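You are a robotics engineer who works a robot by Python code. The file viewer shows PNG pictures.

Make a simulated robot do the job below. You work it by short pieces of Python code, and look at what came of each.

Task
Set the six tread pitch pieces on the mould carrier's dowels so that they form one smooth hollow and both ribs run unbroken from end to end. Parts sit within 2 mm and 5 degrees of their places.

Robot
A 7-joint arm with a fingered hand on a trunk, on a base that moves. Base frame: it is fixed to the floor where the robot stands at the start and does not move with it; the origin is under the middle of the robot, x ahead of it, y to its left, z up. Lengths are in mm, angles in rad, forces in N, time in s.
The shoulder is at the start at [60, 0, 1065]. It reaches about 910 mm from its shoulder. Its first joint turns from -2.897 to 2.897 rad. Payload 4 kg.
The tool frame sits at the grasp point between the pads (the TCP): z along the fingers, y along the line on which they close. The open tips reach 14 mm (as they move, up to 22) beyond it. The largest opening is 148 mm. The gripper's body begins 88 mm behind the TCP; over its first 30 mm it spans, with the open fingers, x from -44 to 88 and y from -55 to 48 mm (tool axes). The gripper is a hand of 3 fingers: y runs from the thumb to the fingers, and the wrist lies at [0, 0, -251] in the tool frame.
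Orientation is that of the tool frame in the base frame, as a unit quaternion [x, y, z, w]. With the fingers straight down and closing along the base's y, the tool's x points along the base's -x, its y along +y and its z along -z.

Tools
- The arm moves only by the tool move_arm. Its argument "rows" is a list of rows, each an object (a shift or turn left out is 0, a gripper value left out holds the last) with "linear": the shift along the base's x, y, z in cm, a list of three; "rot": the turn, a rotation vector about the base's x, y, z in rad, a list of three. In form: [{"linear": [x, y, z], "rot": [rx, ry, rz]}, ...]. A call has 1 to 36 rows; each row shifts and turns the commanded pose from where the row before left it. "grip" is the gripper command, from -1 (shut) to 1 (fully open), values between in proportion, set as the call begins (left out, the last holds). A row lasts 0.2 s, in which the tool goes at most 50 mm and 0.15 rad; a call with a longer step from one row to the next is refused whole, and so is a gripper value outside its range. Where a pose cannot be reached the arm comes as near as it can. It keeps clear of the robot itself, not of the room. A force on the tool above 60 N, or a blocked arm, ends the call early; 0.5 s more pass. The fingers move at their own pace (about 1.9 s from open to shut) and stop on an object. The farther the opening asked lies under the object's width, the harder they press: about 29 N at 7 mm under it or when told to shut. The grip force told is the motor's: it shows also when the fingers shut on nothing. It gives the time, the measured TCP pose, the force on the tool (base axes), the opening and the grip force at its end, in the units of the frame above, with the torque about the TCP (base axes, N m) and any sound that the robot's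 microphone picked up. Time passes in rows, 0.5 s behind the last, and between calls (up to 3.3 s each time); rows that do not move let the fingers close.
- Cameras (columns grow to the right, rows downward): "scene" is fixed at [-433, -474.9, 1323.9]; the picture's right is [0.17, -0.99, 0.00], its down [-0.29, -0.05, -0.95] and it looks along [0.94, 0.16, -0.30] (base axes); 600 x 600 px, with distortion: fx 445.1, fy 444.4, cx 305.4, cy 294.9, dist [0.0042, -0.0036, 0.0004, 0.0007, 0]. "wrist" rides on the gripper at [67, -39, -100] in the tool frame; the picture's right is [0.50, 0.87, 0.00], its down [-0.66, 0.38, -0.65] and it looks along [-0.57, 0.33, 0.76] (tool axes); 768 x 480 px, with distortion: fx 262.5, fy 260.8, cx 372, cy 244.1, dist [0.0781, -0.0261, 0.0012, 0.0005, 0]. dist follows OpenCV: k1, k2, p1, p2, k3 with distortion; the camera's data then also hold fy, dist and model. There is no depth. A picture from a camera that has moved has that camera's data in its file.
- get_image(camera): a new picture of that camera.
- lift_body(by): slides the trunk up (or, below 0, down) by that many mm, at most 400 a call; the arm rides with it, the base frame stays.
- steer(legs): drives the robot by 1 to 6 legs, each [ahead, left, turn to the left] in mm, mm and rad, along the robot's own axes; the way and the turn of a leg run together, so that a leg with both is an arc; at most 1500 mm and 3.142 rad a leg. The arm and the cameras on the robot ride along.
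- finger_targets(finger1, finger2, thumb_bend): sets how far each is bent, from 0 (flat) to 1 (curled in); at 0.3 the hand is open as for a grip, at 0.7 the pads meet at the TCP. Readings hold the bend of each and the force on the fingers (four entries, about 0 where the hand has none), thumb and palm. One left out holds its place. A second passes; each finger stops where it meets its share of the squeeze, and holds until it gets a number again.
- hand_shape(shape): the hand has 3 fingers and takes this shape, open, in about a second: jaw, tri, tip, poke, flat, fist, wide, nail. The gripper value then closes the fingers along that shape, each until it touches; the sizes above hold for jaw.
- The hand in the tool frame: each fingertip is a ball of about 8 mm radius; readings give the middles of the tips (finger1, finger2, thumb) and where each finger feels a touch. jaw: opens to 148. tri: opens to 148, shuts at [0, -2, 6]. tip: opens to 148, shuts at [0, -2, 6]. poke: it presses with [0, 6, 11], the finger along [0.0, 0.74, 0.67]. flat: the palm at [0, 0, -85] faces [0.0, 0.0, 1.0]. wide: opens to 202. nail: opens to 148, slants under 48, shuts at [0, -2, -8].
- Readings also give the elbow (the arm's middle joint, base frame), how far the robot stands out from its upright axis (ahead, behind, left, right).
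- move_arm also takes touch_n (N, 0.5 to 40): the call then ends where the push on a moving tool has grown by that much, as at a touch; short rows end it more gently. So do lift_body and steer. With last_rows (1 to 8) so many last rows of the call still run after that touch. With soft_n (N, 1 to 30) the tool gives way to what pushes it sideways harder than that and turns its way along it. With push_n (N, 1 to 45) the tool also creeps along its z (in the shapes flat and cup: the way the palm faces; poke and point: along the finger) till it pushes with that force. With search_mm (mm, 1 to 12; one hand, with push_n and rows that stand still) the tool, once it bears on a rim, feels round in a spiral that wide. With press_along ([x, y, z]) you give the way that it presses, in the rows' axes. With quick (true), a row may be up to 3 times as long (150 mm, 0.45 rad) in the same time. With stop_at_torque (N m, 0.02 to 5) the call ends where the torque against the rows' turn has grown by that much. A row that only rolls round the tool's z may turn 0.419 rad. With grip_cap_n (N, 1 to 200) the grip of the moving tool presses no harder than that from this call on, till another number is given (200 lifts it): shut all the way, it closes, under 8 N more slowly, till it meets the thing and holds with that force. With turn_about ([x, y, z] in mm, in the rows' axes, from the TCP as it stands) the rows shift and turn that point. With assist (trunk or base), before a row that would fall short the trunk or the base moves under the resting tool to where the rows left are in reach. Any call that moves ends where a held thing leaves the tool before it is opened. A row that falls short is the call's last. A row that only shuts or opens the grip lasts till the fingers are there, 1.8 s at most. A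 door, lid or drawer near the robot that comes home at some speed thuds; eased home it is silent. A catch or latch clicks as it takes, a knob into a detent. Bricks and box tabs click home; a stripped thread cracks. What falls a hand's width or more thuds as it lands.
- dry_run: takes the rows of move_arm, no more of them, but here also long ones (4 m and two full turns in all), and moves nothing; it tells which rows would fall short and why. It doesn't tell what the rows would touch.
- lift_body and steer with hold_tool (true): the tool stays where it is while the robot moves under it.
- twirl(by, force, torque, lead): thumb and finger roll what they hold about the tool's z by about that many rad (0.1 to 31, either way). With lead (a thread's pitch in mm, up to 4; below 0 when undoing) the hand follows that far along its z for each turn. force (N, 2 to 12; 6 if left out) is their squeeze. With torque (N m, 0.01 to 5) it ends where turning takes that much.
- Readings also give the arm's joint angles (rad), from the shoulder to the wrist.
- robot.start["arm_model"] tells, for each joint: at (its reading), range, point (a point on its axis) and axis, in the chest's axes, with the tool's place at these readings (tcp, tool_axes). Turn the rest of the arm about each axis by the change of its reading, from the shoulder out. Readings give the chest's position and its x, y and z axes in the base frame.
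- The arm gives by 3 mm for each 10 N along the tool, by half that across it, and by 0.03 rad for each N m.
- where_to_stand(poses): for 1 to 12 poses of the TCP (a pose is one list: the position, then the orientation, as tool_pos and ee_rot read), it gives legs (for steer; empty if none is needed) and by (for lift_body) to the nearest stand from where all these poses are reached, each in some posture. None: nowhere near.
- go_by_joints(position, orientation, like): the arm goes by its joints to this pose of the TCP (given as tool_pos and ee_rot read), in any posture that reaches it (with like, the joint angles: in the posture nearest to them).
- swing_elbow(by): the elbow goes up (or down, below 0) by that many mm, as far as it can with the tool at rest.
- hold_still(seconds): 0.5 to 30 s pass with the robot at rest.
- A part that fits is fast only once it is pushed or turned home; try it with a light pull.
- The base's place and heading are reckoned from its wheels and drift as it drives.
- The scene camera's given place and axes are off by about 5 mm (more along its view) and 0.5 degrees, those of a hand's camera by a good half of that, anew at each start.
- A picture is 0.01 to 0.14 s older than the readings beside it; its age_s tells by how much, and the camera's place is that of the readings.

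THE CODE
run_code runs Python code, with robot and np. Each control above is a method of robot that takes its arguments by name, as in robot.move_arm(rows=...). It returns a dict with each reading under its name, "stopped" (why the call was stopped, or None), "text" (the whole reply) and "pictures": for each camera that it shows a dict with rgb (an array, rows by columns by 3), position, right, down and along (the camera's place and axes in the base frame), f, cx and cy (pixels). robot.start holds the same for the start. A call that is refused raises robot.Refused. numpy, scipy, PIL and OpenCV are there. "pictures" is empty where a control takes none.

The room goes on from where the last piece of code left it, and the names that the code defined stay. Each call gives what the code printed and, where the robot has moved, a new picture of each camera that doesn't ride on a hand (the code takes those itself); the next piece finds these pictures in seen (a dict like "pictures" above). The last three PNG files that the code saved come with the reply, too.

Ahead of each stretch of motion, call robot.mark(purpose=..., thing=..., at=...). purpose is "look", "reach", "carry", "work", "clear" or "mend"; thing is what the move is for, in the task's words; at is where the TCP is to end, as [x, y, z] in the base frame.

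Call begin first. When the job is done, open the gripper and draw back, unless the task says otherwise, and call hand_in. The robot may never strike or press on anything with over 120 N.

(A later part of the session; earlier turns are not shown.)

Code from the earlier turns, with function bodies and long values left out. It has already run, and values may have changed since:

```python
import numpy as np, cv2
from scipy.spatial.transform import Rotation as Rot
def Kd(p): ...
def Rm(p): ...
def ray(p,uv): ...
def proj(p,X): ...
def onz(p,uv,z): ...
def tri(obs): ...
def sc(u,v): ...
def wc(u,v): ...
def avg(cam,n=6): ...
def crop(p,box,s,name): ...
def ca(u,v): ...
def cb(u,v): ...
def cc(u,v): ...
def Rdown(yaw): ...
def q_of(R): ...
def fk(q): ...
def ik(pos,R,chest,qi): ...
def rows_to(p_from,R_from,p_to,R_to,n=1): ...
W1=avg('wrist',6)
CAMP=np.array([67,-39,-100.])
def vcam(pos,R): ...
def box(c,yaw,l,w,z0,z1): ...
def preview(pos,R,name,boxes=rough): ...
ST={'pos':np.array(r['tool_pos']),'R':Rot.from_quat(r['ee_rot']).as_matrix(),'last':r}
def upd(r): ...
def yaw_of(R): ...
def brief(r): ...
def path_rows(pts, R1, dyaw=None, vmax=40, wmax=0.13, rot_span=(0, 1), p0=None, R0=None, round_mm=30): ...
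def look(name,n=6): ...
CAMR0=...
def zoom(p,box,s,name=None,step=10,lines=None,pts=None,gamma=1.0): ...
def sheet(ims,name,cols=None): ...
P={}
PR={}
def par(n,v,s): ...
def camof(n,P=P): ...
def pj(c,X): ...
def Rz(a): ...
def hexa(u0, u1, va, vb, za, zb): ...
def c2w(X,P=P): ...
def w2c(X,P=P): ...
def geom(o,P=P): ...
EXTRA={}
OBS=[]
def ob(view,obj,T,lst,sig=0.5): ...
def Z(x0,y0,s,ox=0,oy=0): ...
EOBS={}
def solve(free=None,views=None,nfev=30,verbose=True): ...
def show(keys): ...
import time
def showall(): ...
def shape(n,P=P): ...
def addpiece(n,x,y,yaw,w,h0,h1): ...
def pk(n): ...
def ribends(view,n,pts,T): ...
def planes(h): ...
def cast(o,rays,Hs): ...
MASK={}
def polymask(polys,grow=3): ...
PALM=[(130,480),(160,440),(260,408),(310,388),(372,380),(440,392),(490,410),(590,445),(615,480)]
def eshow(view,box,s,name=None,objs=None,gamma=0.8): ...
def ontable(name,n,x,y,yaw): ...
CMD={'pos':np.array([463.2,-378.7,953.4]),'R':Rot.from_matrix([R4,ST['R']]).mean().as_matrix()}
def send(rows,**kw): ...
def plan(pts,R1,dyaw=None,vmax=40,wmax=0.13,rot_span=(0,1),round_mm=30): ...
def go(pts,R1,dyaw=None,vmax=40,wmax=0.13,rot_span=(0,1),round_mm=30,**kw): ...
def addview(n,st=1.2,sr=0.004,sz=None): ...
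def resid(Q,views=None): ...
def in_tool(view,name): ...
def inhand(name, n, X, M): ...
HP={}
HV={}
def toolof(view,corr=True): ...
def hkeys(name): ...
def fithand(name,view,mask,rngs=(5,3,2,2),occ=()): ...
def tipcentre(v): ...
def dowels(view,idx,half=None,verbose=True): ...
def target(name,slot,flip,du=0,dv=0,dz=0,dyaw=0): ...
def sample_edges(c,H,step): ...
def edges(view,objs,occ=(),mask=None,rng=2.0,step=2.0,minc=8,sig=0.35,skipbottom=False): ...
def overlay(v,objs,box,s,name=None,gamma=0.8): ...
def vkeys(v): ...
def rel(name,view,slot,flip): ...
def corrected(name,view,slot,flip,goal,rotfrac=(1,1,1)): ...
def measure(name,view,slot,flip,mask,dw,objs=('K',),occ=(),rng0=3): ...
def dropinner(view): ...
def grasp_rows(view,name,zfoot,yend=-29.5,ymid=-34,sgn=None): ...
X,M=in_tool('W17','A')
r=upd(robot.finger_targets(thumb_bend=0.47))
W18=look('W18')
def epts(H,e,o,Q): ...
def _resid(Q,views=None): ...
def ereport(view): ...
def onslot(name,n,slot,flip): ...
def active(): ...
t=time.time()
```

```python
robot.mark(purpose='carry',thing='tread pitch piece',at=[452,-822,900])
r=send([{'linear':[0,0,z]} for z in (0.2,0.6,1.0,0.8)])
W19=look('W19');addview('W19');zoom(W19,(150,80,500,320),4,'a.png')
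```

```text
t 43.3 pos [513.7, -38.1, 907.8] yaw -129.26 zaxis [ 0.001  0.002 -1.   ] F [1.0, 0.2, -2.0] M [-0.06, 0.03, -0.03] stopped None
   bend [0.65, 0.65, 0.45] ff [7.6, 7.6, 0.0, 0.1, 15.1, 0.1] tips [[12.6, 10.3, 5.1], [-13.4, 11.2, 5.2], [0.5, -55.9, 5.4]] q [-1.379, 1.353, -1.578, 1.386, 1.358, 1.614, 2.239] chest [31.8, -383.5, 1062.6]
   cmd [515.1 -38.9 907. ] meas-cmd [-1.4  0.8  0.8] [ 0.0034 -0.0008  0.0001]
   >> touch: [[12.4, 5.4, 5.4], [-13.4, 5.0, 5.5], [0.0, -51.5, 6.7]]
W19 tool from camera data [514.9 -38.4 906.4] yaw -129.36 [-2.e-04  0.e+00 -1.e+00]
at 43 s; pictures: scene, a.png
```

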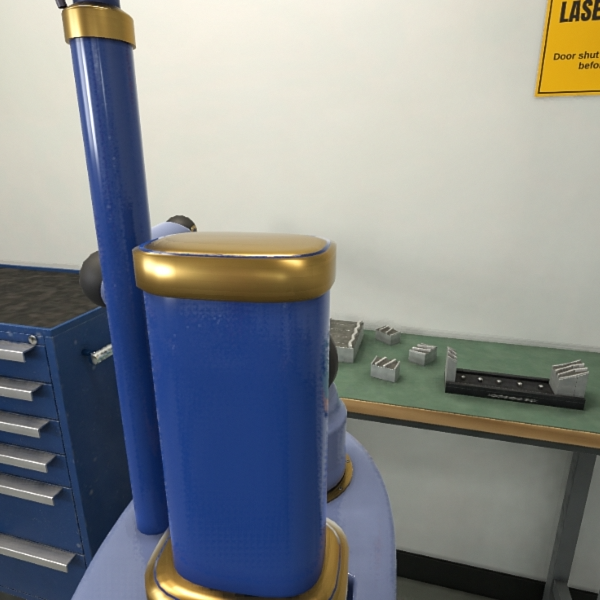

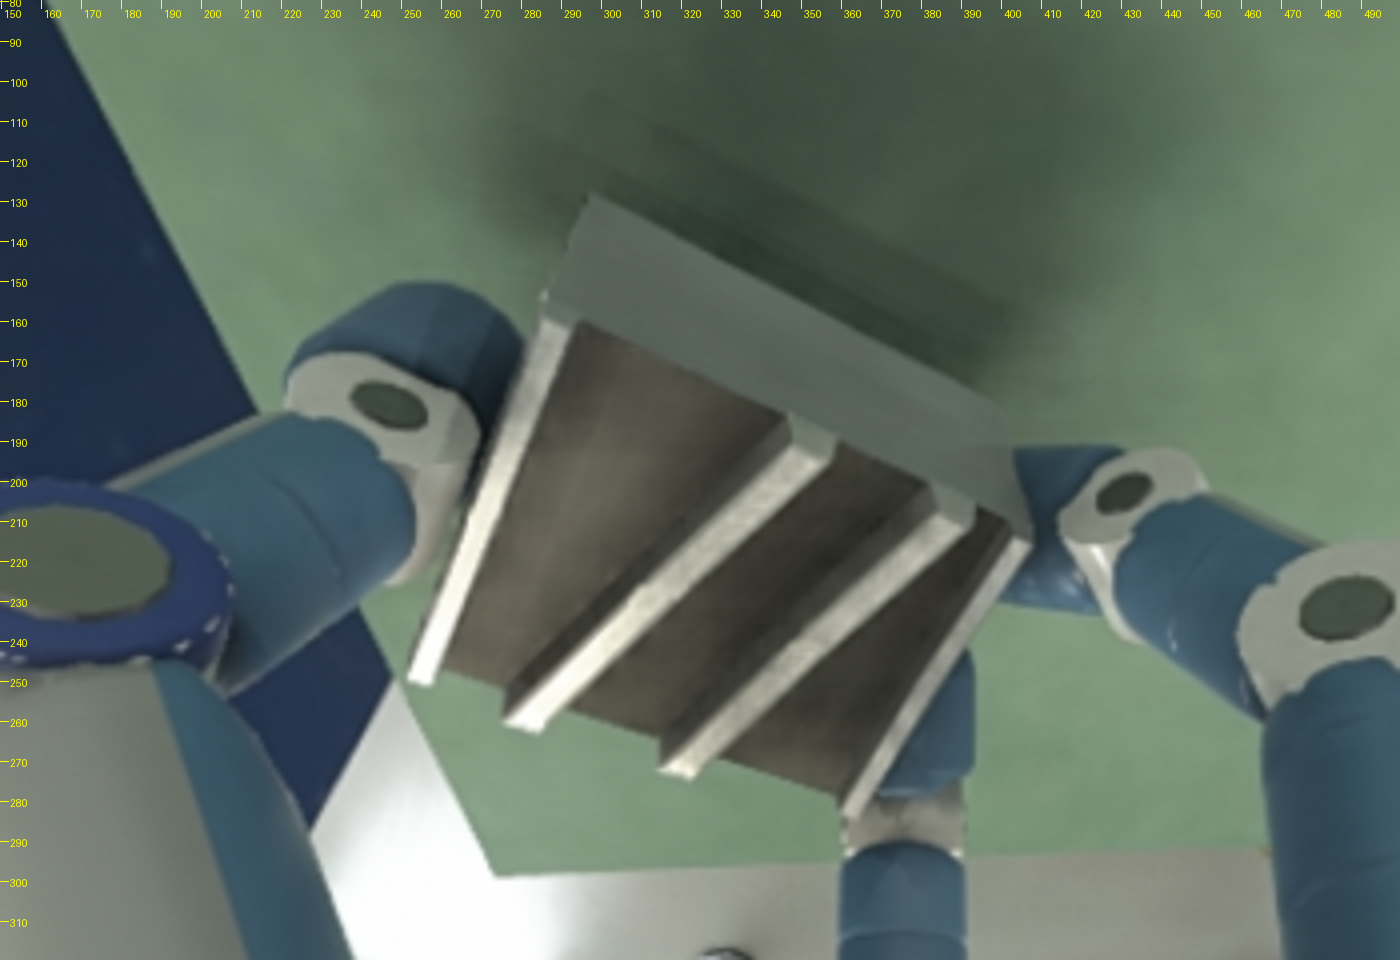

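```python
def eres(view,o):
    c=camof(view);e=EOBS[(view,o)];H=geom(o);X=epts(H,e,o,P);r_=((e['uv']-pj(c,X))*e['n']).sum(1)
    for key in sorted(set(zip(e['part'],e['a'],e['b']))):
        m=(e['part']==key[0])&(e['a']==key[1])&(e['b']==key[2])
        if m.sum()<6: continue
        out=np.sign(((pj(c,X[m])-pj(c,H[key[0]].mean(0)))*e['n'][m]).sum(1).mean())
        print('    ',tuple(int(x) for x in key),m.sum(),'outward %.2f'%np.median(r_[m]*out),'sd %.2f'%r_[m].std())
for v in('W2','W3'): dropinner(v)
MASK['held3']=polymask([PALM,[(220,176),(228,161),(253,148),(272,155),(281,168),(268,200),(252,225),(207,255),(230,300),(266,380),(266,412),(155,462),(130,380),(105,255),(108,212),(140,198),(190,196)],
  [(403,192),(420,190),(445,190),(452,203),(478,213),(510,213),(528,260),(572,390),(594,440),(590,460),(475,410),(460,300),(458,260),(428,240),(402,232),(409,216)],[(352,385),(359,290),(368,278),(392,240),(395,280),(398,385)]],grow=2)
M1=np.array([[1,0,0],[0,-1,0],[0,0,-1.]])
inhand('HA','A',[1,tipcentre(W19),26.4],M1);fithand('HA','W19',MASK['held3']);eres('W19','HA')
print('W17');eres('W17','A');print('K2');eres('W2','K');print('K15');eres('W15','K')
overlay('W19',['HA'],(230,110,430,300),7,'a.png')
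```

```text
W19 HA n 472 median |r| 0.24 share>1px 0.04
HAp0=2.60(0.06)  HAp1=-23.41(0.09)  HAp2=23.46(0.07)  HA_r0=2.74(0.15)  HA_r1=0.56(0.10)  HA_r2=-0.51(0.08)
[[ 0.9999 -0.0092 -0.0095]
 [-0.0087 -0.9988  0.0479]
 [-0.0099 -0.0478 -0.9988]]
     (0, 2, 3) 56 outward -0.13 sd 0.20
     (0, 3, 7) 10 outward 0.81 sd 0.40
     (0, 4, 5) 37 outward -0.20 sd 0.17
     (0, 6, 7) 48 outward 0.12 sd 0.30
     (1, 5, 7) 39 outward -0.16 sd 0.22
     (2, 4, 6) 46 outward 0.00 sd 0.27
     (2, 5, 7) 46 outward 0.23 sd 0.27
     (3, 4, 6) 48 outward 0.18 sd 0.33
     (3, 5, 7) 48 outward -0.15 sd 0.53
     (4, 4, 6) 46 outward -0.54 sd 0.29
     (4, 5, 7) 22 outward -0.65 sd 0.25
W17
     (0, 2, 3) 58 outward -0.01 sd 0.11
     (0, 3, 7) 12 outward 1.31 sd 0.24
     (0, 4, 5) 39 outward -0.02 sd 0.18
     (0, 6, 7) 42 outward 0.08 sd 0.26
     (1, 4, 6) 9 outward -0.25 sd 0.08
     (1, 5, 7) 10 outward -0.18 sd 0.07
     (2, 4, 6) 45 outward 0.03 sd 0.35
     (2, 5, 7) 45 outward 0.03 sd 0.45
     (3, 4, 6) 48 outward -0.32 sd 0.29
     (3, 5, 7) 48 outward -0.52 sd 0.55
     (4, 5, 7) 47 outward -0.14 sd 0.17
K2
     (1, 4, 5) 7 outward 0.63 sd 0.12
     (1, 4, 6) 70 outward -0.27 sd 0.67
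     (1, 5, 7) 94 outward -0.14 sd 0.19
     (1, 6, 7) 7 outward 0.14 sd 0.04
     (2, 4, 6) 63 outward 0.92 sd 0.52
     (2, 5, 7) 54 outward 0.48 sd 0.22
K15
     (1, 4, 6) 41 outward -0.06 sd 0.25
     (1, 5, 7) 45 outward 0.29 sd 0.29
     (2, 4, 6) 46 outward 0.60 sd 0.35
     (2, 5, 7) 18 outward 1.15 sd 0.66
at 43 s; pictures: a.png
```

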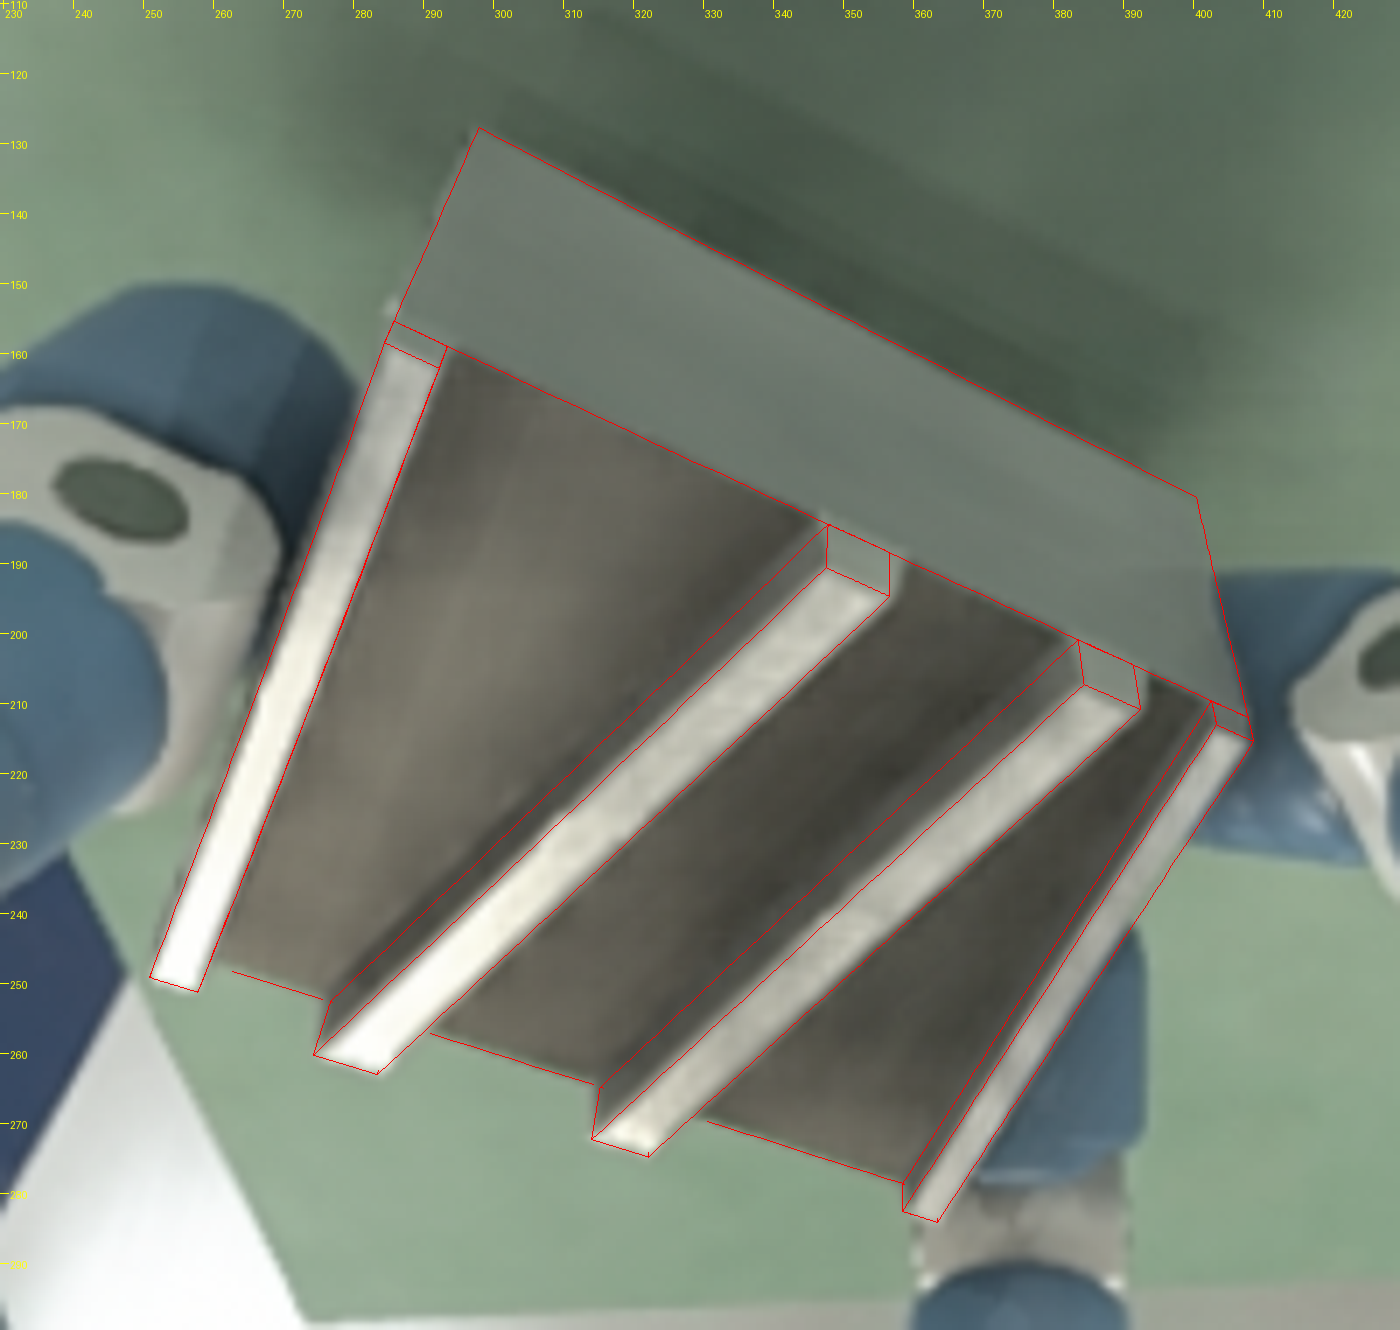

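```python
par('ins',0.3,0.4)
def shape(n,P=P):
    w=P['we'] if n in('LE','RE') else P[n+'w'];h0,h1=P[n+'h0'],P[n+'h1'];L=P['L']/2;ts=P['ts'];rw=P['rw']/2;Li=L-P['ins']
    H=[hexa(-w/2,w/2,(-L,L),(-L,L),(0,h0),(0,h1))]
    H.append(hexa(-w/2,w/2,(-Li,-Li+ts),(-Li,-Li+ts),(h0,h0+P['hs']),(h1,h1+P['hs'])))
    for k in 'ab':
        a0,a1=P[n+k+'0'],P[n+k+'1'];r_=rw*(1+P['rk']*(np.hypot(w,a1-a0)/w-1))
        H.append(hexa(-w/2,w/2,(a0-r_,a0+r_),(a1-r_,a1+r_),(h0,h0+P['rh']),(h1,h1+P['rh'])))
    H.append(hexa(-w/2,w/2,(Li-ts,Li),(Li-ts,Li),(h0,h0+P['hs']),(h1,h1+P['hs'])))
    return np.array(H)
par('rk',0.3,0.7);par('gap',0.6,0.3)
ORDER=[('LE',0),('B',0),('D',1),('E',1),('F',0),('A',1),('C',0),('RE',0)];PITCH=dict(B=36,D=30,E=42,F=36,A=42,C=30)
def side(Q,n,flip,right):
    e='1' if (right!=bool(flip)) else '0'
    return np.array([Q[n+'h'+e],-Q[n+'b'+e],-Q[n+'a'+e]]) if flip else np.array([Q[n+'h'+e],Q[n+'a'+e],Q[n+'b'+e]])
def ties(Q):
    return np.r_[np.concatenate([(side(Q,*ORDER[i],True)-side(Q,*ORDER[i+1],False))/[.2,.15,.15] for i in range(7)]),[(Q[n+'w']+Q['gap']-p_)/.05 for n,p_ in PITCH.items()]]
print('mismatch at the 7 joints before tying (height, rib, rib):');print(np.array([side(P,*ORDER[i],True)-side(P,*ORDER[i+1],False) for i in range(7)]).round(1))
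def resid(Q,views=None):
    r_=_resid(Q,views)
    if views is None:
        c={'position':CAMP+[Q['he0'],Q['he1'],Q['he2']],'R':CAMR0@Rot.from_rotvec([Q['her0'],Q['her1'],Q['her2']]).as_matrix(),**{k:W1[k] for k in('f','fy','cx','cy','dist')}}
        uv=pj(c,[[71,41,-12],[0,-82,-12],[-71,41,0],[-17.3,10,-10]])
        r_=np.r_[r_,((uv[0,0]+uv[1,0])/2-370.5)/.7,(uv[2,0]-371.3)/.7,(uv[3,0]-371.8)/.7,np.repeat(ties(Q)/4,16)]
    return r_
JOBS={'W2':(['K','LE','RE','D'],'open',[]),'W3':(['K','LE','RE','D','E','F'],'open',[]),'W4':(['C2','D','E','F'],'pre',[]),'W5':(['C2'],'pre2',[]),'W6':(['C2'],'pre2',[]),'W16':(['A'],'pre3',[]),'W17':(['A'],'pre3',[]),'W15':(['K','RE','SC'],'rel',[])}
def refresh(nfev=8):
    for v,(objs,m,occ) in JOBS.items(): edges(v,objs,occ=occ,mask=MASK[m]);dropinner(v)
    hk={k:EOBS.pop(k) for k in list(EOBS) if k[1].startswith('H')}
    solve(free=active(),nfev=nfev)
P['Aw']=41.4;P['Ah0']=37.2;P['hr']=5
for it in range(3): refresh()
showall();show(['bow','ins','rk','gap','SCu','SCv','SCyaw'])
for v in('W2','W6','W15','W17'): ereport(v)
eres('W17','A');eres('W2','K');eres('W15','K')
print(in_tool('W17','A')[0]);fithand('HA','W19',MASK['held3'],rngs=(3,2,2));eres('W19','HA')
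```

```text
mismatch at the 7 joints before tying (height, rib, rib):
[[ 1.5  0.1 -0. ]
 [-1.6  0.   0. ]
 [ 0.  -0.  -0.2]
 [ 0.8  0.6  0.5]
 [-0.8  0.2  0.4]
 [-1.  -0.2  0.2]
 [-0.3  0.   0.2]]
rms 0.52 n 5538
rms 0.53 n 5410
rms 0.52 n 5406
zt=854.46(2.72)  L=55.69(0.10)  ts=2.67(0.03)  hs=2.74(0.06)  sp=22.00(4.00)  rw=3.99(0.04)  rh=4.78(0.05)
cx=433.41(0.66)  cy=-762.77(0.58)  cyaw=-95.98(0.09)  hl=125.98(0.17)  hf=16.18(0.24)  hr=5.04(0.16)  vi=29.54(0.05)  vo=37.76(0.06)  hd=5.41(0.19)  we=17.81(0.07)
du1=-89.97(0.19)  du2=-57.11(0.18)  du3=-21.02(0.16)  du4=18.21(0.11)  du5=56.97(0.13)  du6=92.84(0.19)
LEh0=57.27(0.17)  LEh1=48.54(0.17)  LEa0=-4.00(0.09)  LEa1=-13.91(0.08)  LEb0=15.92(0.13)  LEb1=6.00(0.12)
REh0=48.56(0.17)  REh1=56.97(0.18)  REa0=-7.11(0.07)  REa1=-14.98(0.07)  REb0=9.95(0.08)  REb1=4.03(0.07)
Ax=536.07(0.93)  Ay=-17.07(0.83)  Ayaw=-39.25(0.22)  Aw=41.41(0.08)  Ah0=37.69(0.17)  Ah1=28.30(0.20)  Aa0=-3.16(0.07)  Aa1=-16.85(0.08)  Ab0=14.91(0.08)  Ab1=0.16(0.08)
Bx=627.39(1.78)  By=-103.34(1.28)  Byaw=-122.86(1.43)  Bw=35.40(0.09)  Bh0=48.51(0.25)  Bh1=35.91(0.26)  Ba0=-13.91(0.17)  Ba1=-5.02(0.19)  Bb0=6.00(0.19)  Bb1=16.95(0.19)
Cx=425.29(0.79)  Cy=-383.66(0.72)  Cyaw=-82.65(0.60)  Cw=29.40(0.07)  Ch0=37.90(0.16)  Ch1=48.56(0.16)  Ca0=-14.81(0.06)  Ca1=-6.99(0.05)  Cb0=3.13(0.05)  Cb1=9.98(0.05)
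Dx=457.89(0.60)  Dy=-512.58(0.52)  Dyaw=-21.34(0.13)  Dw=29.41(0.07)  Dh0=29.48(0.17)  Dh1=35.94(0.17)  Da0=-2.23(0.11)  Da1=-16.95(0.12)  Db0=16.83(0.12)  Db1=5.02(0.12)
Ex=558.50(0.65)  Ey=-601.39(0.55)  Eyaw=-125.03(0.23)  Ew=41.40(0.08)  Eh0=25.90(0.21)  Eh1=29.41(0.20)  Ea0=-13.07(0.19)  Ea1=-2.26(0.15)  Eb0=10.10(0.20)  Eb1=16.83(0.16)
Fx=663.85(0.76)  Fy=-521.35(0.58)  Fyaw=-45.27(0.31)  Fw=35.40(0.09)  Fh0=25.90(0.19)  Fh1=28.09(0.21)  Fa0=-10.13(0.21)  Fa1=-0.17(0.15)  Fb0=13.08(0.20)  Fb1=16.87(0.16)
he0=5.95(0.56)  he1=-3.07(0.40)  he2=-1.58(2.68)  her0=-0.28(0.08)  her1=0.13(0.09)  her2=0.22(0.09)
bow=0.93(0.13)  ins=0.53(0.04)  rk=0.13(0.14)  gap=0.60(0.07)  SCu=0.08(0.22)  SCv=-0.25(0.05)  SCyaw=0.25(0.14)
   W2 K n 287 median |r| 0.39 share>1px 0.09
   W2 LE n 226 median |r| 0.12 share>1px 0.01
   W2 RE n 245 median |r| 0.12 share>1px 0.02
   W2 D n 160 median |r| 0.18 share>1px 0.01
   W6 C2 n 336 median |r| 0.10 share>1px 0.01
   W15 K n 162 median |r| 0.44 share>1px 0.16
   W15 RE n 123 median |r| 0.12 share>1px 0.01
   W15 SC n 217 median |r| 0.10 share>1px 0.01
   W17 A n 387 median |r| 0.17 share>1px 0.04
     (0, 2, 3) 58 outward -0.02 sd 0.09
     (0, 3, 7) 12 outward 0.13 sd 0.14
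     (0, 4, 5) 40 outward -0.06 sd 0.11
     (0, 6, 7) 41 outward 0.09 sd 0.20
     (1, 4, 6) 8 outward -0.02 sd 0.02
     (1, 5, 7) 14 outward -0.19 sd 0.06
     (2, 4, 6) 45 outward 0.02 sd 0.38
     (2, 5, 7) 45 outward 0.04 sd 0.44
     (3, 4, 6) 48 outward -0.39 sd 0.33
     (3, 5, 7) 48 outward -0.56 sd 0.53
     (1, 4, 5) 7 outward 0.30 sd 0.13
     (1, 4, 6) 63 outward -0.14 sd 0.64
     (1, 5, 7) 93 outward -0.15 sd 0.19
     (1, 6, 7) 7 outward 0.09 sd 0.05
     (2, 4, 6) 63 outward 0.68 sd 0.52
     (2, 5, 7) 54 outward 0.68 sd 0.22
     (1, 4, 6) 43 outward -0.11 sd 0.29
     (1, 5, 7) 45 outward 0.17 sd 0.31
     (2, 4, 6) 46 outward 0.74 sd 0.38
     (2, 5, 7) 23 outward 1.23 sd 0.49
[  2.37940205 -30.37006161  26.06538902]
   W19 HA n 453 median |r| 0.18 share>1px 0.02
HAp0=2.64(0.06)  HAp1=-23.40(0.09)  HAp2=24.36(0.07)  HA_r0=2.81(0.15)  HA_r1=0.57(0.10)  HA_r2=-0.19(0.09)
[[ 0.9999 -0.0036 -0.0099]
 [-0.0031 -0.9988  0.0491]
 [-0.0101 -0.049  -0.9987]]
     (0, 2, 3) 56 outward -0.07 sd 0.09
     (0, 3, 7) 10 outward -0.05 sd 0.46
     (0, 4, 5) 37 outward -0.21 sd 0.15
     (0, 6, 7) 49 outward 0.10 sd 0.34
     (1, 4, 6) 7 outward -0.55 sd 0.21
     (1, 5, 7) 39 outward -0.16 sd 0.09
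     (2, 4, 6) 45 outward 0.05 sd 0.27
     (2, 5, 7) 46 outward 0.21 sd 0.28
     (3, 4, 6) 48 outward 0.07 sd 0.34
     (3, 5, 7) 47 outward -0.04 sd 0.54
     (4, 4, 6) 46 outward -0.18 sd 0.14
at 43 s; pictures: none, as the robot has not moved
```

```python
par('vi2',P['vi'],1);par('vo2',P['vo'],1)
_geom=geom
def geom(o,P=P):
    if o=='K':
        hl,vi,vo,hf,hr,vi2,vo2=[P[k] for k in('hl','vi','vo','hf','hr','vi2','vo2')]
        return c2w(np.array([hexa(-hl,hl,(-vo,vo2),(-vo,vo2),(-hf,0),(-hf,0)),hexa(-hl,hl,(-vo,-vi),(-vo,-vi),(0,hr),(0,hr)),hexa(-hl,hl,(vi2,vo2),(vi2,vo2),(0,hr),(0,hr))]),P)
    return _geom(o,P)
for v in('W9','W10'):
    nm='HC'+v;p_,M_=HP['HC8']();inhand(nm,'C',p_,M_);fithand(nm,v,MASK['held2'],rngs=(3,2,2));EOBS.pop((v,nm));JOBS[v]=(['K','RE'],'held2',[nm])
for it in range(2): refresh()
show(['cx','cy','cyaw','hf','hr','vi','vo','vi2','vo2','hd','SCu','SCv','SCyaw','L'])
for v in('W2','W3','W9','W10','W15'): print(v);eres(v,'K')
for v in('W9','W10'): dowels(v,[3,4]);rel('HC'+v,v,6,False)
fithand('HA','W19',MASK['held3'],rngs=(2,2))
tH,RH=target('HA',5,True,du=-5,dz=20);print(tH,RH.round(3))
dy=yaw_of(RH)-yaw_of(CMD['R']);print(np.degrees(dy))
pts=[[512,-80,980],[tH[0]+6,tH[1]+55,980],tH]
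rows=plan(pts,RH,dyaw=dy,vmax=42,wmax=.13,rot_span=(.05,.85),round_mm=55);print(len(rows),robot.dry_run(rows=rows)['text'])
```

```text
W9 HCW9 n 326 median |r| 0.15 share>1px 0.03
   W9 K n 162 median |r| 0.13 share>1px 0.00
   W9 RE n 92 median |r| 0.12 share>1px 0.00
HCW9p0=0.66(0.06)  HCW9p1=-18.51(0.08)  HCW9p2=34.05(0.10)  HCW9_r0=-1.06(0.10)  HCW9_r1=-1.31(0.09)  HCW9_r2=-0.12(0.09)
[[-1.     -0.0024  0.0093]
 [-0.0017  0.9967  0.0815]
 [-0.0094  0.0814 -0.9966]]
   W10 HCW10 n 330 median |r| 0.14 share>1px 0.01
   W10 K n 163 median |r| 0.16 share>1px 0.01
   W10 RE n 170 median |r| 0.15 share>1px 0.06
HCW10p0=0.78(0.06)  HCW10p1=-18.46(0.07)  HCW10p2=34.01(0.09)  HCW10_r0=-1.04(0.09)  HCW10_r1=-0.99(0.09)  HCW10_r2=-0.14(0.09)
[[-1.     -0.0017  0.0037]
 [-0.0014  0.9966  0.0818]
 [-0.0039  0.0818 -0.9966]]
rms 0.49 n 5402
rms 0.46 n 5489
cx=433.55(0.66)  cy=-762.76(0.58)  cyaw=-96.03(0.09)  hf=16.13(0.24)  hr=5.43(0.18)  vi=29.75(0.06)  vo=37.79(0.07)  vi2=28.42(0.08)  vo2=37.87(0.09)  hd=5.42(0.19)  SCu=0.21(0.22)  SCv=-0.32(0.05)  SCyaw=0.50(0.14)  L=55.70(0.10)
W2
     (1, 4, 5) 7 outward 0.16 sd 0.12
     (1, 4, 6) 69 outward -0.03 sd 0.67
     (1, 5, 7) 93 outward -0.12 sd 0.20
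     (1, 6, 7) 7 outward 0.04 sd 0.05
     (2, 4, 6) 64 outward -0.27 sd 0.47
     (2, 5, 7) 54 outward 0.06 sd 0.22
W3
     (1, 4, 5) 6 outward -0.17 sd 0.15
     (1, 4, 6) 49 outward -0.07 sd 0.09
     (1, 5, 7) 49 outward -0.20 sd 0.23
     (2, 4, 6) 30 outward 0.05 sd 0.41
     (2, 5, 7) 35 outward -0.02 sd 0.09
W9
     (1, 4, 6) 41 outward 0.05 sd 0.19
     (1, 5, 7) 37 outward 0.13 sd 0.14
     (2, 4, 6) 55 outward 0.11 sd 0.32
     (2, 5, 7) 58 outward 0.03 sd 0.19
W10
     (1, 4, 6) 40 outward 0.06 sd 0.14
     (1, 5, 7) 43 outward 0.10 sd 0.19
     (2, 4, 6) 55 outward 0.13 sd 0.31
     (2, 5, 7) 60 outward 0.05 sd 0.17
W15
     (1, 4, 6) 43 outward 0.10 sd 0.20
     (1, 5, 7) 45 outward 0.08 sd 0.12
     (2, 4, 6) 44 outward 0.07 sd 0.35
     (2, 5, 7) 27 outward -0.02 sd 0.22
  dowel 4 [410.2  61.5] pred [410.1  61.5] carrier uv [18.04  0.05] size [7.6 7.9]
  dowel 5 [369.4 135.9] pred [369.3 135.9] carrier uv [56.95  0.07] size [7.7 8.1]
piece foot vs its place (u,v,z) [-9.07 -2.88 22.68] turn about u,v,z (deg) [-0.41 -0.35  0.04]
  dowel 4 [420.3  39.6] pred [419.9  39.7] carrier uv [17.99  0.1 ] size [7.7 7.9]
  dowel 5 [372.  128.2] pred [371.7 128.2] carrier uv [56.89  0.11] size [7.6 8.2]
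piece foot vs its place (u,v,z) [-0.88  1.68  7.65] turn about u,v,z (deg) [ 0.26 -0.51  0.07]
   W19 HA n 453 median |r| 0.17 share>1px 0.03
HAp0=2.49(0.06)  HAp1=-23.33(0.09)  HAp2=24.06(0.07)  HA_r0=2.83(0.15)  HA_r1=0.61(0.10)  HA_r2=-0.22(0.09)
[[ 0.9999 -0.0041 -0.0105]
 [-0.0036 -0.9988  0.0494]
 [-0.0107 -0.0494 -0.9987]]
[ 449.83355035 -819.04480146  916.08518058] [[ 0.109  0.993  0.048]
 [ 0.994 -0.109 -0.016]
 [-0.011  0.049 -0.999]]
123.03082270073584
27 every row is in reach
fingertips at the last pose, as now bent (base frame): [[461.0, -809.0, 911.0], [460.0, -835.0, 911.0], [394.0, -814.0, 908.0]]
at 43 s; pictures: scene
```

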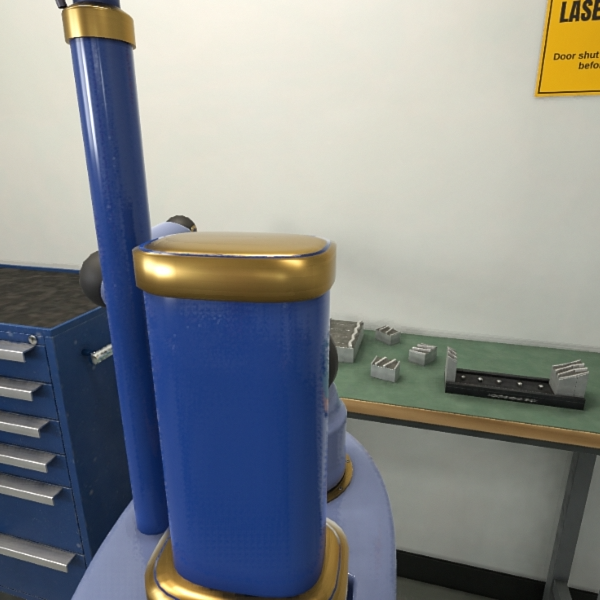

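```python
tH,RH=target('HA',5,True,du=-4.5,dv=1.5,dz=16)
rows=plan([[512,-80,980],[tH[0]+6,tH[1]+55,980],tH],RH,dyaw=dy,vmax=42,wmax=.13,rot_span=(.05,.85),round_mm=55)
robot.mark(purpose='carry',thing='tread pitch piece',at=target('HA',5,True)[0].round(0).tolist())
r=send(rows)
def dowels_wide(view,idx):
    dowels(view,idx,half=20,verbose=False)
    if any(o[0]==view for o in OBS): solve(free=vkeys(view),views=[view],verbose=False)
W20=look('W20');addview('W20',2,.005);HV['HA']='W20';dowels_wide('W20',[2,3])
measure('HA','W20',5,True,MASK['held3'],[2,3],objs=('K','RE','SC'))
overlay('W20',['K','RE','SC','HA','DW'],(200,0,560,380),4,'a.png')
```

```text
t 49.1 pos [451.4, -822.2, 912.7] yaw -6.15 zaxis [ 0.046 -0.015 -0.999] F [0.1, 0.2, -1.7] M [-0.04, 0.0, 0.01] stopped None
   bend [0.66, 0.66, 0.45] ff [7.8, 7.6, 0.0, 0.1, 15.2, 0.1] tips [[12.6, 10.3, 5.1], [-12.3, 10.2, 5.8], [0.5, -55.9, 5.4]] q [0.328, 1.0, -1.045, 1.326, 0.904, 1.265, -1.3] chest [31.8, -383.9, 1062.9]
   cmd [ 451.3 -819.7  912.1] meas-cmd [ 0.1 -2.5  0.6] [0.0005 0.0021 0.0015]
   >> touch: [[13.0, 4.5, 5.6], [-13.6, 5.4, 6.2], [0.0, -50.4, 5.6]]
W20 tool from camera data [ 451.9 -821.2  910.7] yaw -6.21 [ 0.0467 -0.0174 -0.9988]
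   W20 HA n 450 median |r| 0.16 share>1px 0.01
HAp0=2.71(0.05)  HAp1=-23.54(0.08)  HAp2=24.16(0.07)  HA_r0=2.41(0.13)  HA_r1=0.07(0.10)  HA_r2=-0.05(0.08)
[[ 1.000e+00 -9.000e-04 -1.200e-03]
 [-9.000e-04 -9.991e-01  4.210e-02]
 [-1.300e-03 -4.210e-02 -9.991e-01]]
   W20 K n 133 median |r| 0.11 share>1px 0.00
   W20 RE n 104 median |r| 0.09 share>1px 0.01
   W20 SC n 69 median |r| 0.29 share>1px 0.03
W20_t0=-0.08(0.32)  W20_t1=0.08(0.26)  W20_t2=1.12(0.15)  W20_r0=0.21(0.09)  W20_r1=0.07(0.12)  W20_r2=-0.00(0.07)
  dowel 3 [412.3  23.4] pred [412.1  23.3] carrier uv [-21.02   0.06] size [7.  7.7]
  dowel 4 [363.9 119. ] pred [363.7 119.2] carrier uv [17.92  0.04] size [7.4 7.9]
piece foot vs its place (u,v,z) [-3.69  1.78 15.38] turn about u,v,z (deg) [ 0.27 -0.43 -0.16]
at 49 s; pictures: scene, a.png
```

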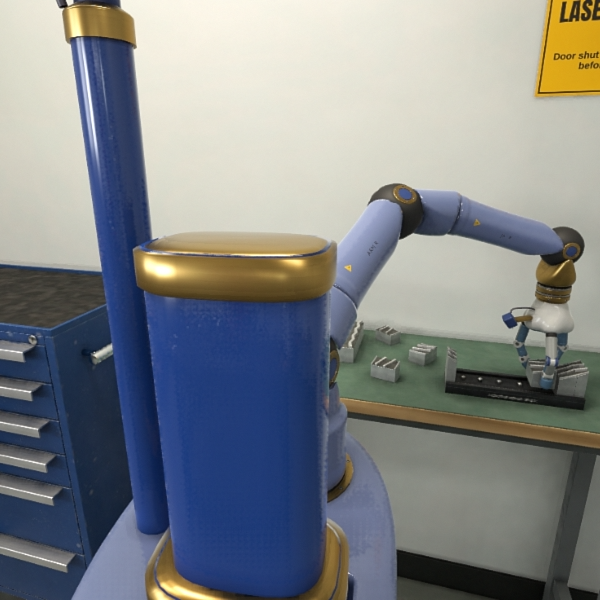

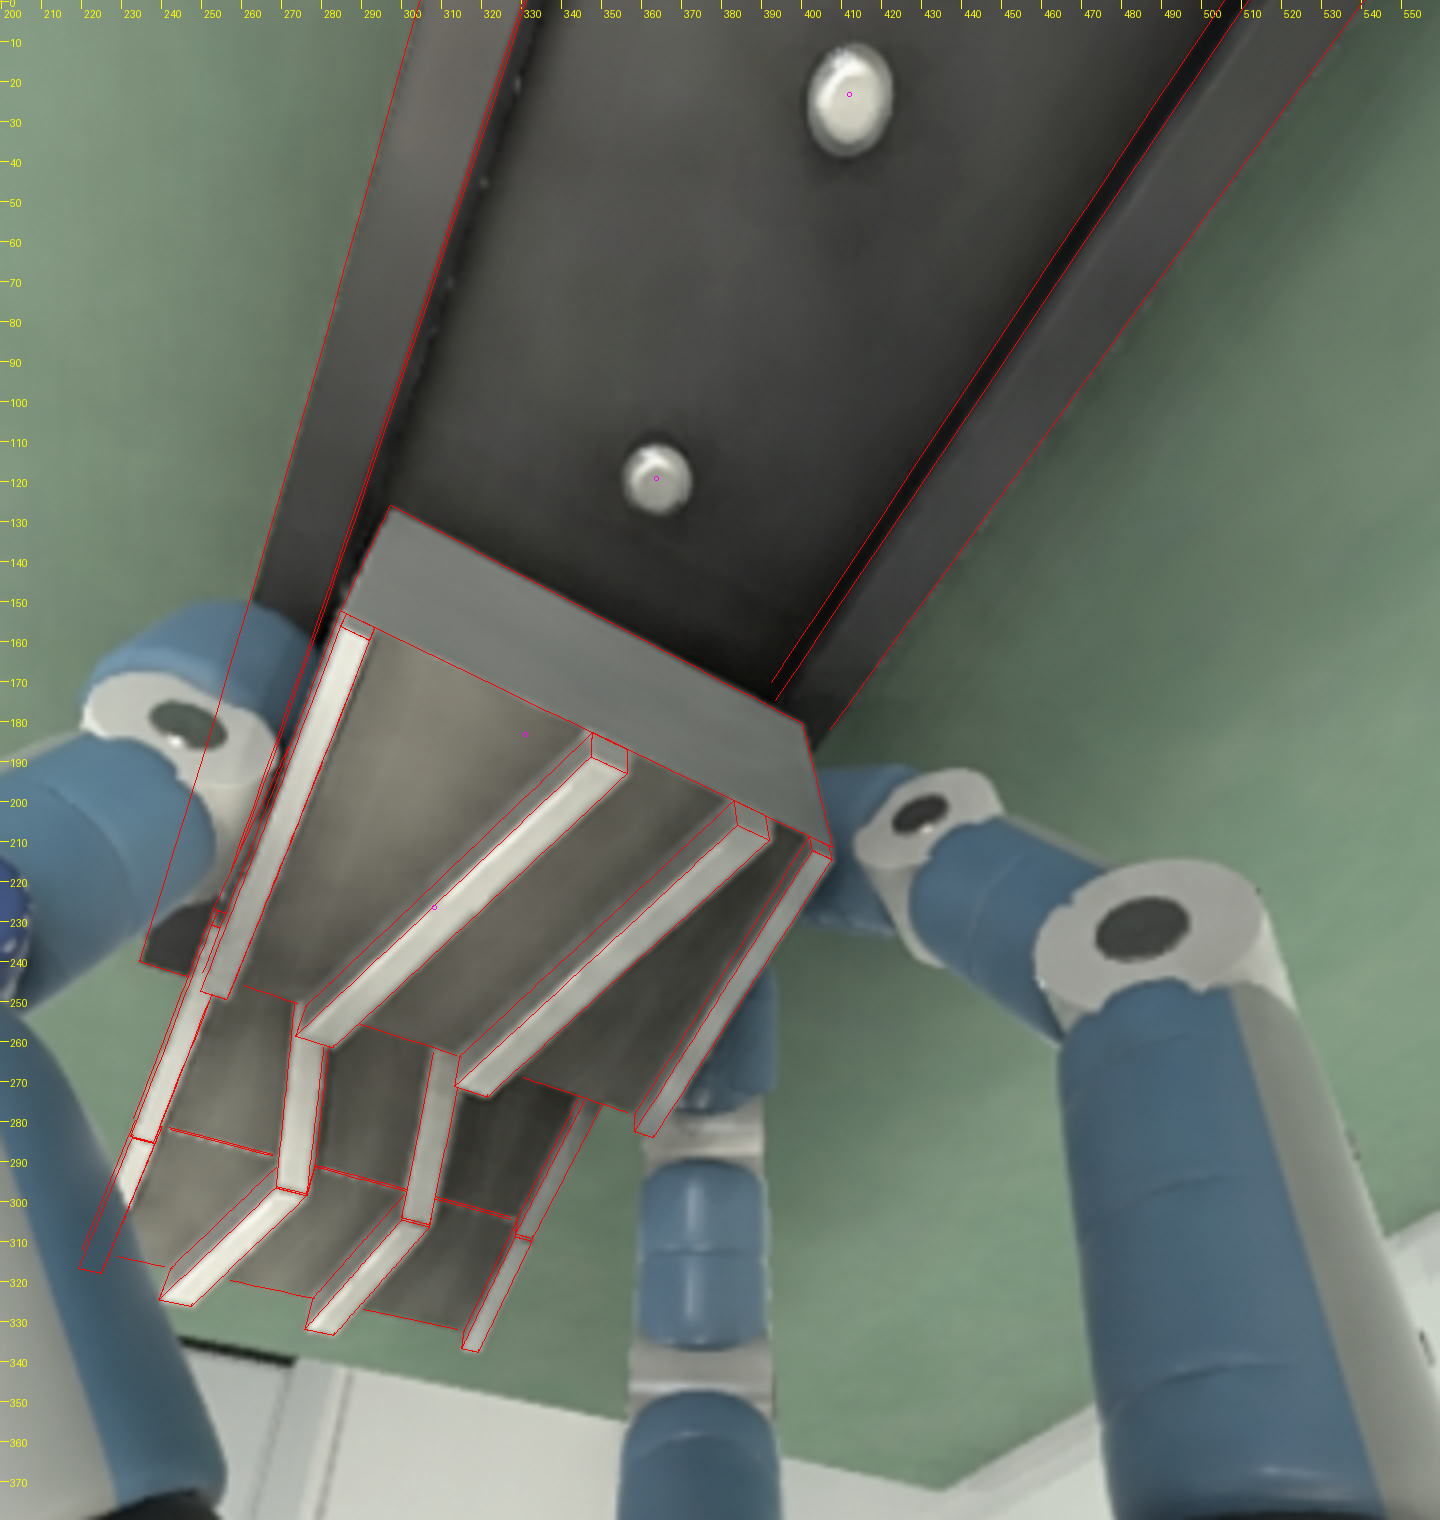

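```python
t2,R2=corrected('HA','W20',5,True,(-0.1,0,9.0),(0.7,0.7,1))
r=go([t2],R2,vmax=4,touch_n=4)
W21=look('W21');addview('W21',2,.005);HV['HA']='W21';dowels_wide('W21',[2,3])
X,rv=measure('HA','W21',5,True,MASK['held3'],[2,3],objs=('K','RE','SC'))
```

```text
piece foot vs its place (u,v,z) [-3.69  1.78 15.38] turn about u,v,z (deg) [ 0.27 -0.43 -0.16]
t 49.8 pos [448.3, -824.5, 906.2] yaw -6.16 zaxis [ 0.046 -0.007 -0.999] F [0.1, 0.2, -2.0] M [0.02, -0.04, 0.0] stopped None
   bend [0.66, 0.66, 0.45] ff [7.7, 7.7, 0.0, 0.0, 15.3, 0.1] tips [[12.6, 10.3, 5.1], [-12.3, 10.2, 5.8], [0.5, -55.9, 5.4]] q [0.344, 1.009, -1.033, 1.321, 0.908, 1.264, -1.306] chest [30.0, -383.8, 1062.4]
   cmd [ 449.2 -823.2  905.6] meas-cmd [-0.9 -1.3  0.6] [ 0.0034 -0.0011 -0.0011]
   >> touch: [[13.3, 5.1, 5.7], [-13.1, 5.7, 6.0], [0.6, -51.0, 5.0]]
W21 tool from camera data [ 450.2 -823.9  905.1] yaw -6.27 [ 0.0445 -0.0117 -0.9989]
   W21 HA n 457 median |r| 0.16 share>1px 0.02
HAp0=2.69(0.05)  HAp1=-23.53(0.08)  HAp2=24.17(0.07)  HA_r0=2.39(0.13)  HA_r1=0.04(0.10)  HA_r2=-0.04(0.08)
[[ 1.000e+00 -7.000e-04 -6.000e-04]
 [-6.000e-04 -9.991e-01  4.170e-02]
 [-7.000e-04 -4.170e-02 -9.991e-01]]
   W21 K n 150 median |r| 0.10 share>1px 0.01
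   W21 RE n 114 median |r| 0.09 share>1px 0.00
   W21 SC n 98 median |r| 0.29 share>1px 0.05
W21_t0=-1.46(0.26)  W21_t1=-0.26(0.21)  W21_t2=0.51(0.13)  W21_r0=0.24(0.08)  W21_r1=-0.13(0.10)  W21_r2=-0.03(0.06)
  dowel 3 [424.4  18.9] pred [424.4  19. ] carrier uv [-2.101e+01 -2.000e-02] size [7.7 7.7]
  dowel 4 [371.7 120.1] pred [371.6 120.1] carrier uv [18.06  0.07] size [7.8 8.1]
piece foot vs its place (u,v,z) [-0.62 -0.62  9.26] turn about u,v,z (deg) [ 0.32 -0.1  -0.25]
at 50 s; pictures: scene
```

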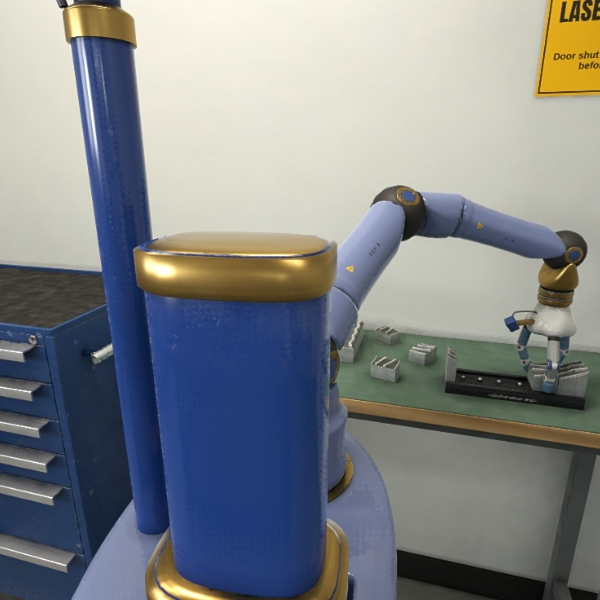

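```python
def seat(name,view,slot,flip,goal=(0.1,0),touch=6):
    t1,R1=corrected(name,view,slot,flip,(goal[0],goal[1],8.8),(0,0,1));t2,_=corrected(name,view,slot,flip,(goal[0],goal[1],-3),(0,0,1))
    rv=Rot.from_matrix(R1@CMD['R'].T).as_rotvec()
    rows=[{'linear':((t1-CMD['pos'])/10).tolist(),'rot':rv.tolist()}]+[{'linear':((t2-t1)/10*f).tolist()} for f in(.1,.2,.2,.2,.15,.15)]
    c0=CMD['pos'].copy();m0=ST['pos'].copy()
    r=send(rows,touch_n=touch)
    if r['stopped']: CMD['pos']=np.r_[t1[:2],ST['pos'][2]+c0[2]-m0[2]];CMD['R']=R1
    return r
r=seat('HA','W21',5,True)
W22=look('W22');addview('W22',2,.005);HV['HA']='W22';dowels_wide('W22',[3])
X,rv=measure('HA','W22',5,True,MASK['held3'],[3],objs=('K','RE','SC'))
zoom(W22,(200,60,500,380),4,'a.png',gamma=.8)
```

```text
piece foot vs its place (u,v,z) [-0.62 -0.62  9.26] turn about u,v,z (deg) [ 0.32 -0.1  -0.25]
piece foot vs its place (u,v,z) [-0.62 -0.62  9.26] turn about u,v,z (deg) [ 0.32 -0.1  -0.25]
t 51.7 pos [449.1, -825.6, 899.5] yaw -5.67 zaxis [ 0.043 -0.009 -0.999] F [-2.0, 0.2, -2.6] M [-0.02, 0.03, 0.0] stopped stopped in row 7: the force on the tool changed by as much as was asked; the commanded pose now lies on the row's line, as far along as the tool got
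   bend [0.65, 0.65, 0.45] ff [3.2, 6.7, 0.1, 0.0, 11.4, 0.0] tips [[13.7, 12.3, 6.8], [-12.9, 11.4, 6.2], [0.5, -55.9, 5.4]] q [0.347, 1.018, -1.023, 1.321, 0.908, 1.25, -1.316] chest [29.9, -383.8, 1062.4]
   cmd [ 449.1 -825.6  899.5] meas-cmd [0. 0. 0.] [0. 0. 0.]
   >> touch: [[12.5, 6.5, 6.2], [-12.4, 6.1, 6.9], [0.9, -49.7, 5.2]]
W22 tool from camera data [ 448.7 -824.6  898.1] yaw -5.68 [ 0.0428 -0.0111 -0.999 ]
   W22 HA n 459 median |r| 0.19 share>1px 0.03
HAp0=2.72(0.05)  HAp1=-22.95(0.09)  HAp2=24.49(0.08)  HA_r0=3.77(0.13)  HA_r1=0.55(0.11)  HA_r2=0.31(0.09)
[[ 0.9999  0.0051 -0.0098]
 [ 0.0058 -0.9978  0.0657]
 [-0.0095 -0.0658 -0.9978]]
   W22 K n 154 median |r| 0.13 share>1px 0.00
   W22 RE n 119 median |r| 0.14 share>1px 0.01
   W22 SC n 125 median |r| 0.19 share>1px 0.01
W22_t0=0.26(0.24)  W22_t1=-0.01(0.20)  W22_t2=0.56(0.12)  W22_r0=0.15(0.07)  W22_r1=-0.16(0.10)  W22_r2=-0.02(0.06)
  dowel 4 [373.6 123.5] pred [373.5 123.7] carrier uv [17.99  0.02] size [7.9 8.1]
piece foot vs its place (u,v,z) [0.2  0.25 2.1 ] turn about u,v,z (deg) [-1.12  0.33  0.01]
at 52 s; pictures: scene, a.png
```

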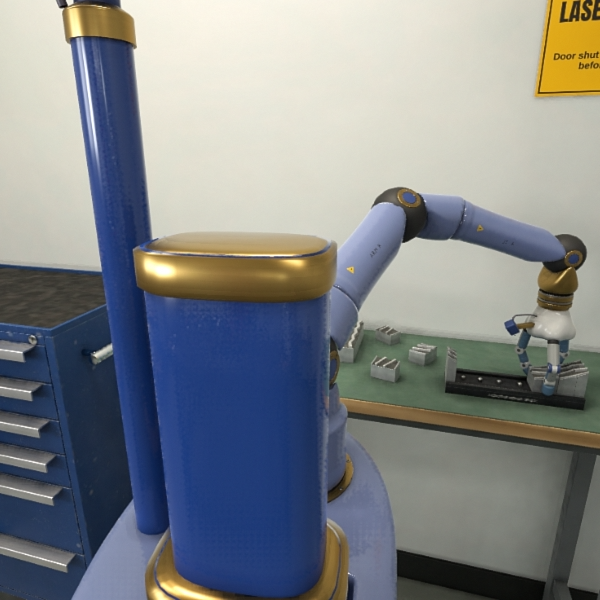

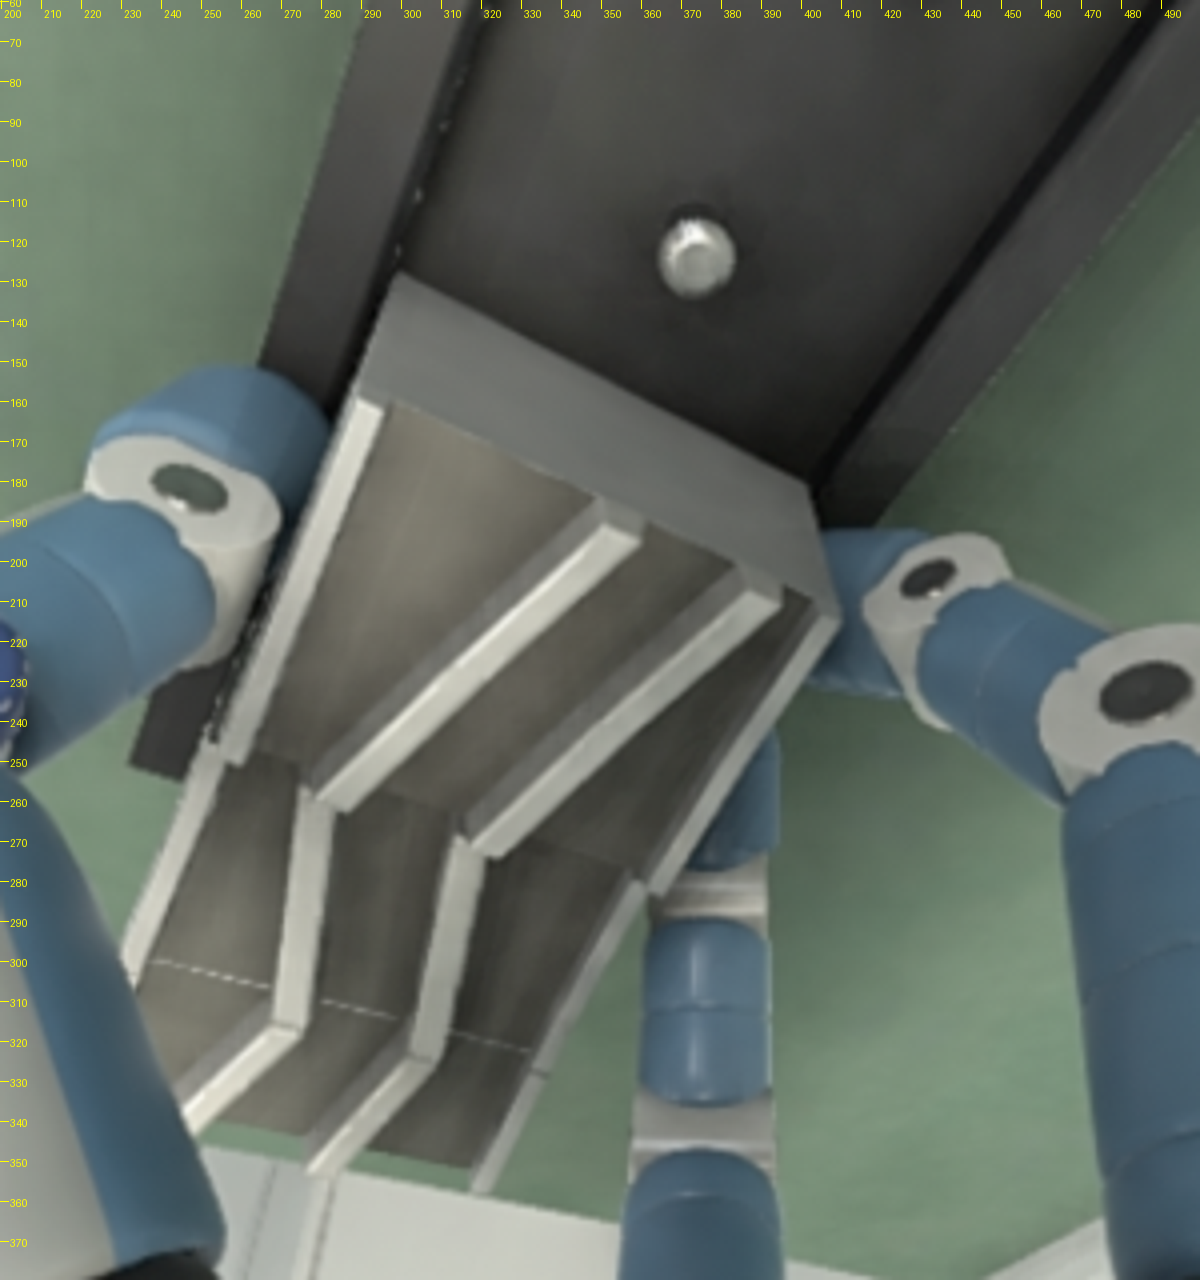

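```python
CMD['pos']=np.array([449.4,-824.2,898.3])
dlt=Rz(P['cyaw'])@np.array([0,-0.7,-2.5])
r=send([{'linear':(dlt/20).tolist()}]*2,grip_cap_n=8)
W23=look('W23');addview('W23',2,.005);HV['HA']='W23';dowels_wide('W23',[3])
X,rv=measure('HA','W23',5,True,MASK['held3'],[3],objs=('K','RE','SC'))
```

```text
t 52.5 pos [449.4, -824.4, 899.4] yaw -5.67 zaxis [ 0.039 -0.01  -0.999] F [-0.5, -0.9, 3.6] M [-0.02, 0.15, 0.09] stopped None
   bend [0.65, 0.64, 0.45] ff [6.2, 3.3, 0.0, 0.0, 10.7, 0.0] tips [[13.0, 12.5, 7.0], [-13.4, 12.1, 6.3], [-0.1, -54.7, 5.4]] q [0.347, 1.018, -1.023, 1.325, 0.908, 1.248, -1.316] chest [29.7, -383.5, 1062.6]
   cmd [ 448.7 -824.1  895.8] meas-cmd [ 0.7 -0.3  3.6] [-0.0006  0.0063  0.0029]
   >> touch: [[14.0, 7.0, 11.1], [-12.2, 7.2, 8.9], [1.0, -53.5, 9.2]]
W23 tool from camera data [ 449.7 -825.1  898.3] yaw -5.62 [ 0.0415 -0.0125 -0.9991]
   W23 HA n 424 median |r| 0.21 share>1px 0.02
HAp0=2.43(0.06)  HAp1=-22.31(0.11)  HAp2=24.86(0.08)  HA_r0=3.83(0.17)  HA_r1=-0.52(0.11)  HA_r2=0.10(0.10)
[[ 1.      0.002   0.0091]
 [ 0.0014 -0.9978  0.0668]
 [ 0.0092 -0.0667 -0.9977]]
   W23 K n 158 median |r| 0.14 share>1px 0.00
   W23 RE n 119 median |r| 0.13 share>1px 0.01
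   W23 SC n 130 median |r| 0.20 share>1px 0.02
W23_t0=-1.20(0.23)  W23_t1=1.07(0.18)  W23_t2=0.12(0.11)  W23_r0=0.14(0.06)  W23_r1=-0.15(0.09)  W23_r2=-0.08(0.05)
  dowel 4 [374.5 125.5] pred [374.2 125.4] carrier uv [18.02  0.12] size [8.  8.1]
piece foot vs its place (u,v,z) [0.08 0.29 1.62] turn about u,v,z (deg) [-1.25 -0.85  0.2 ]
at 52 s; pictures: scene
```

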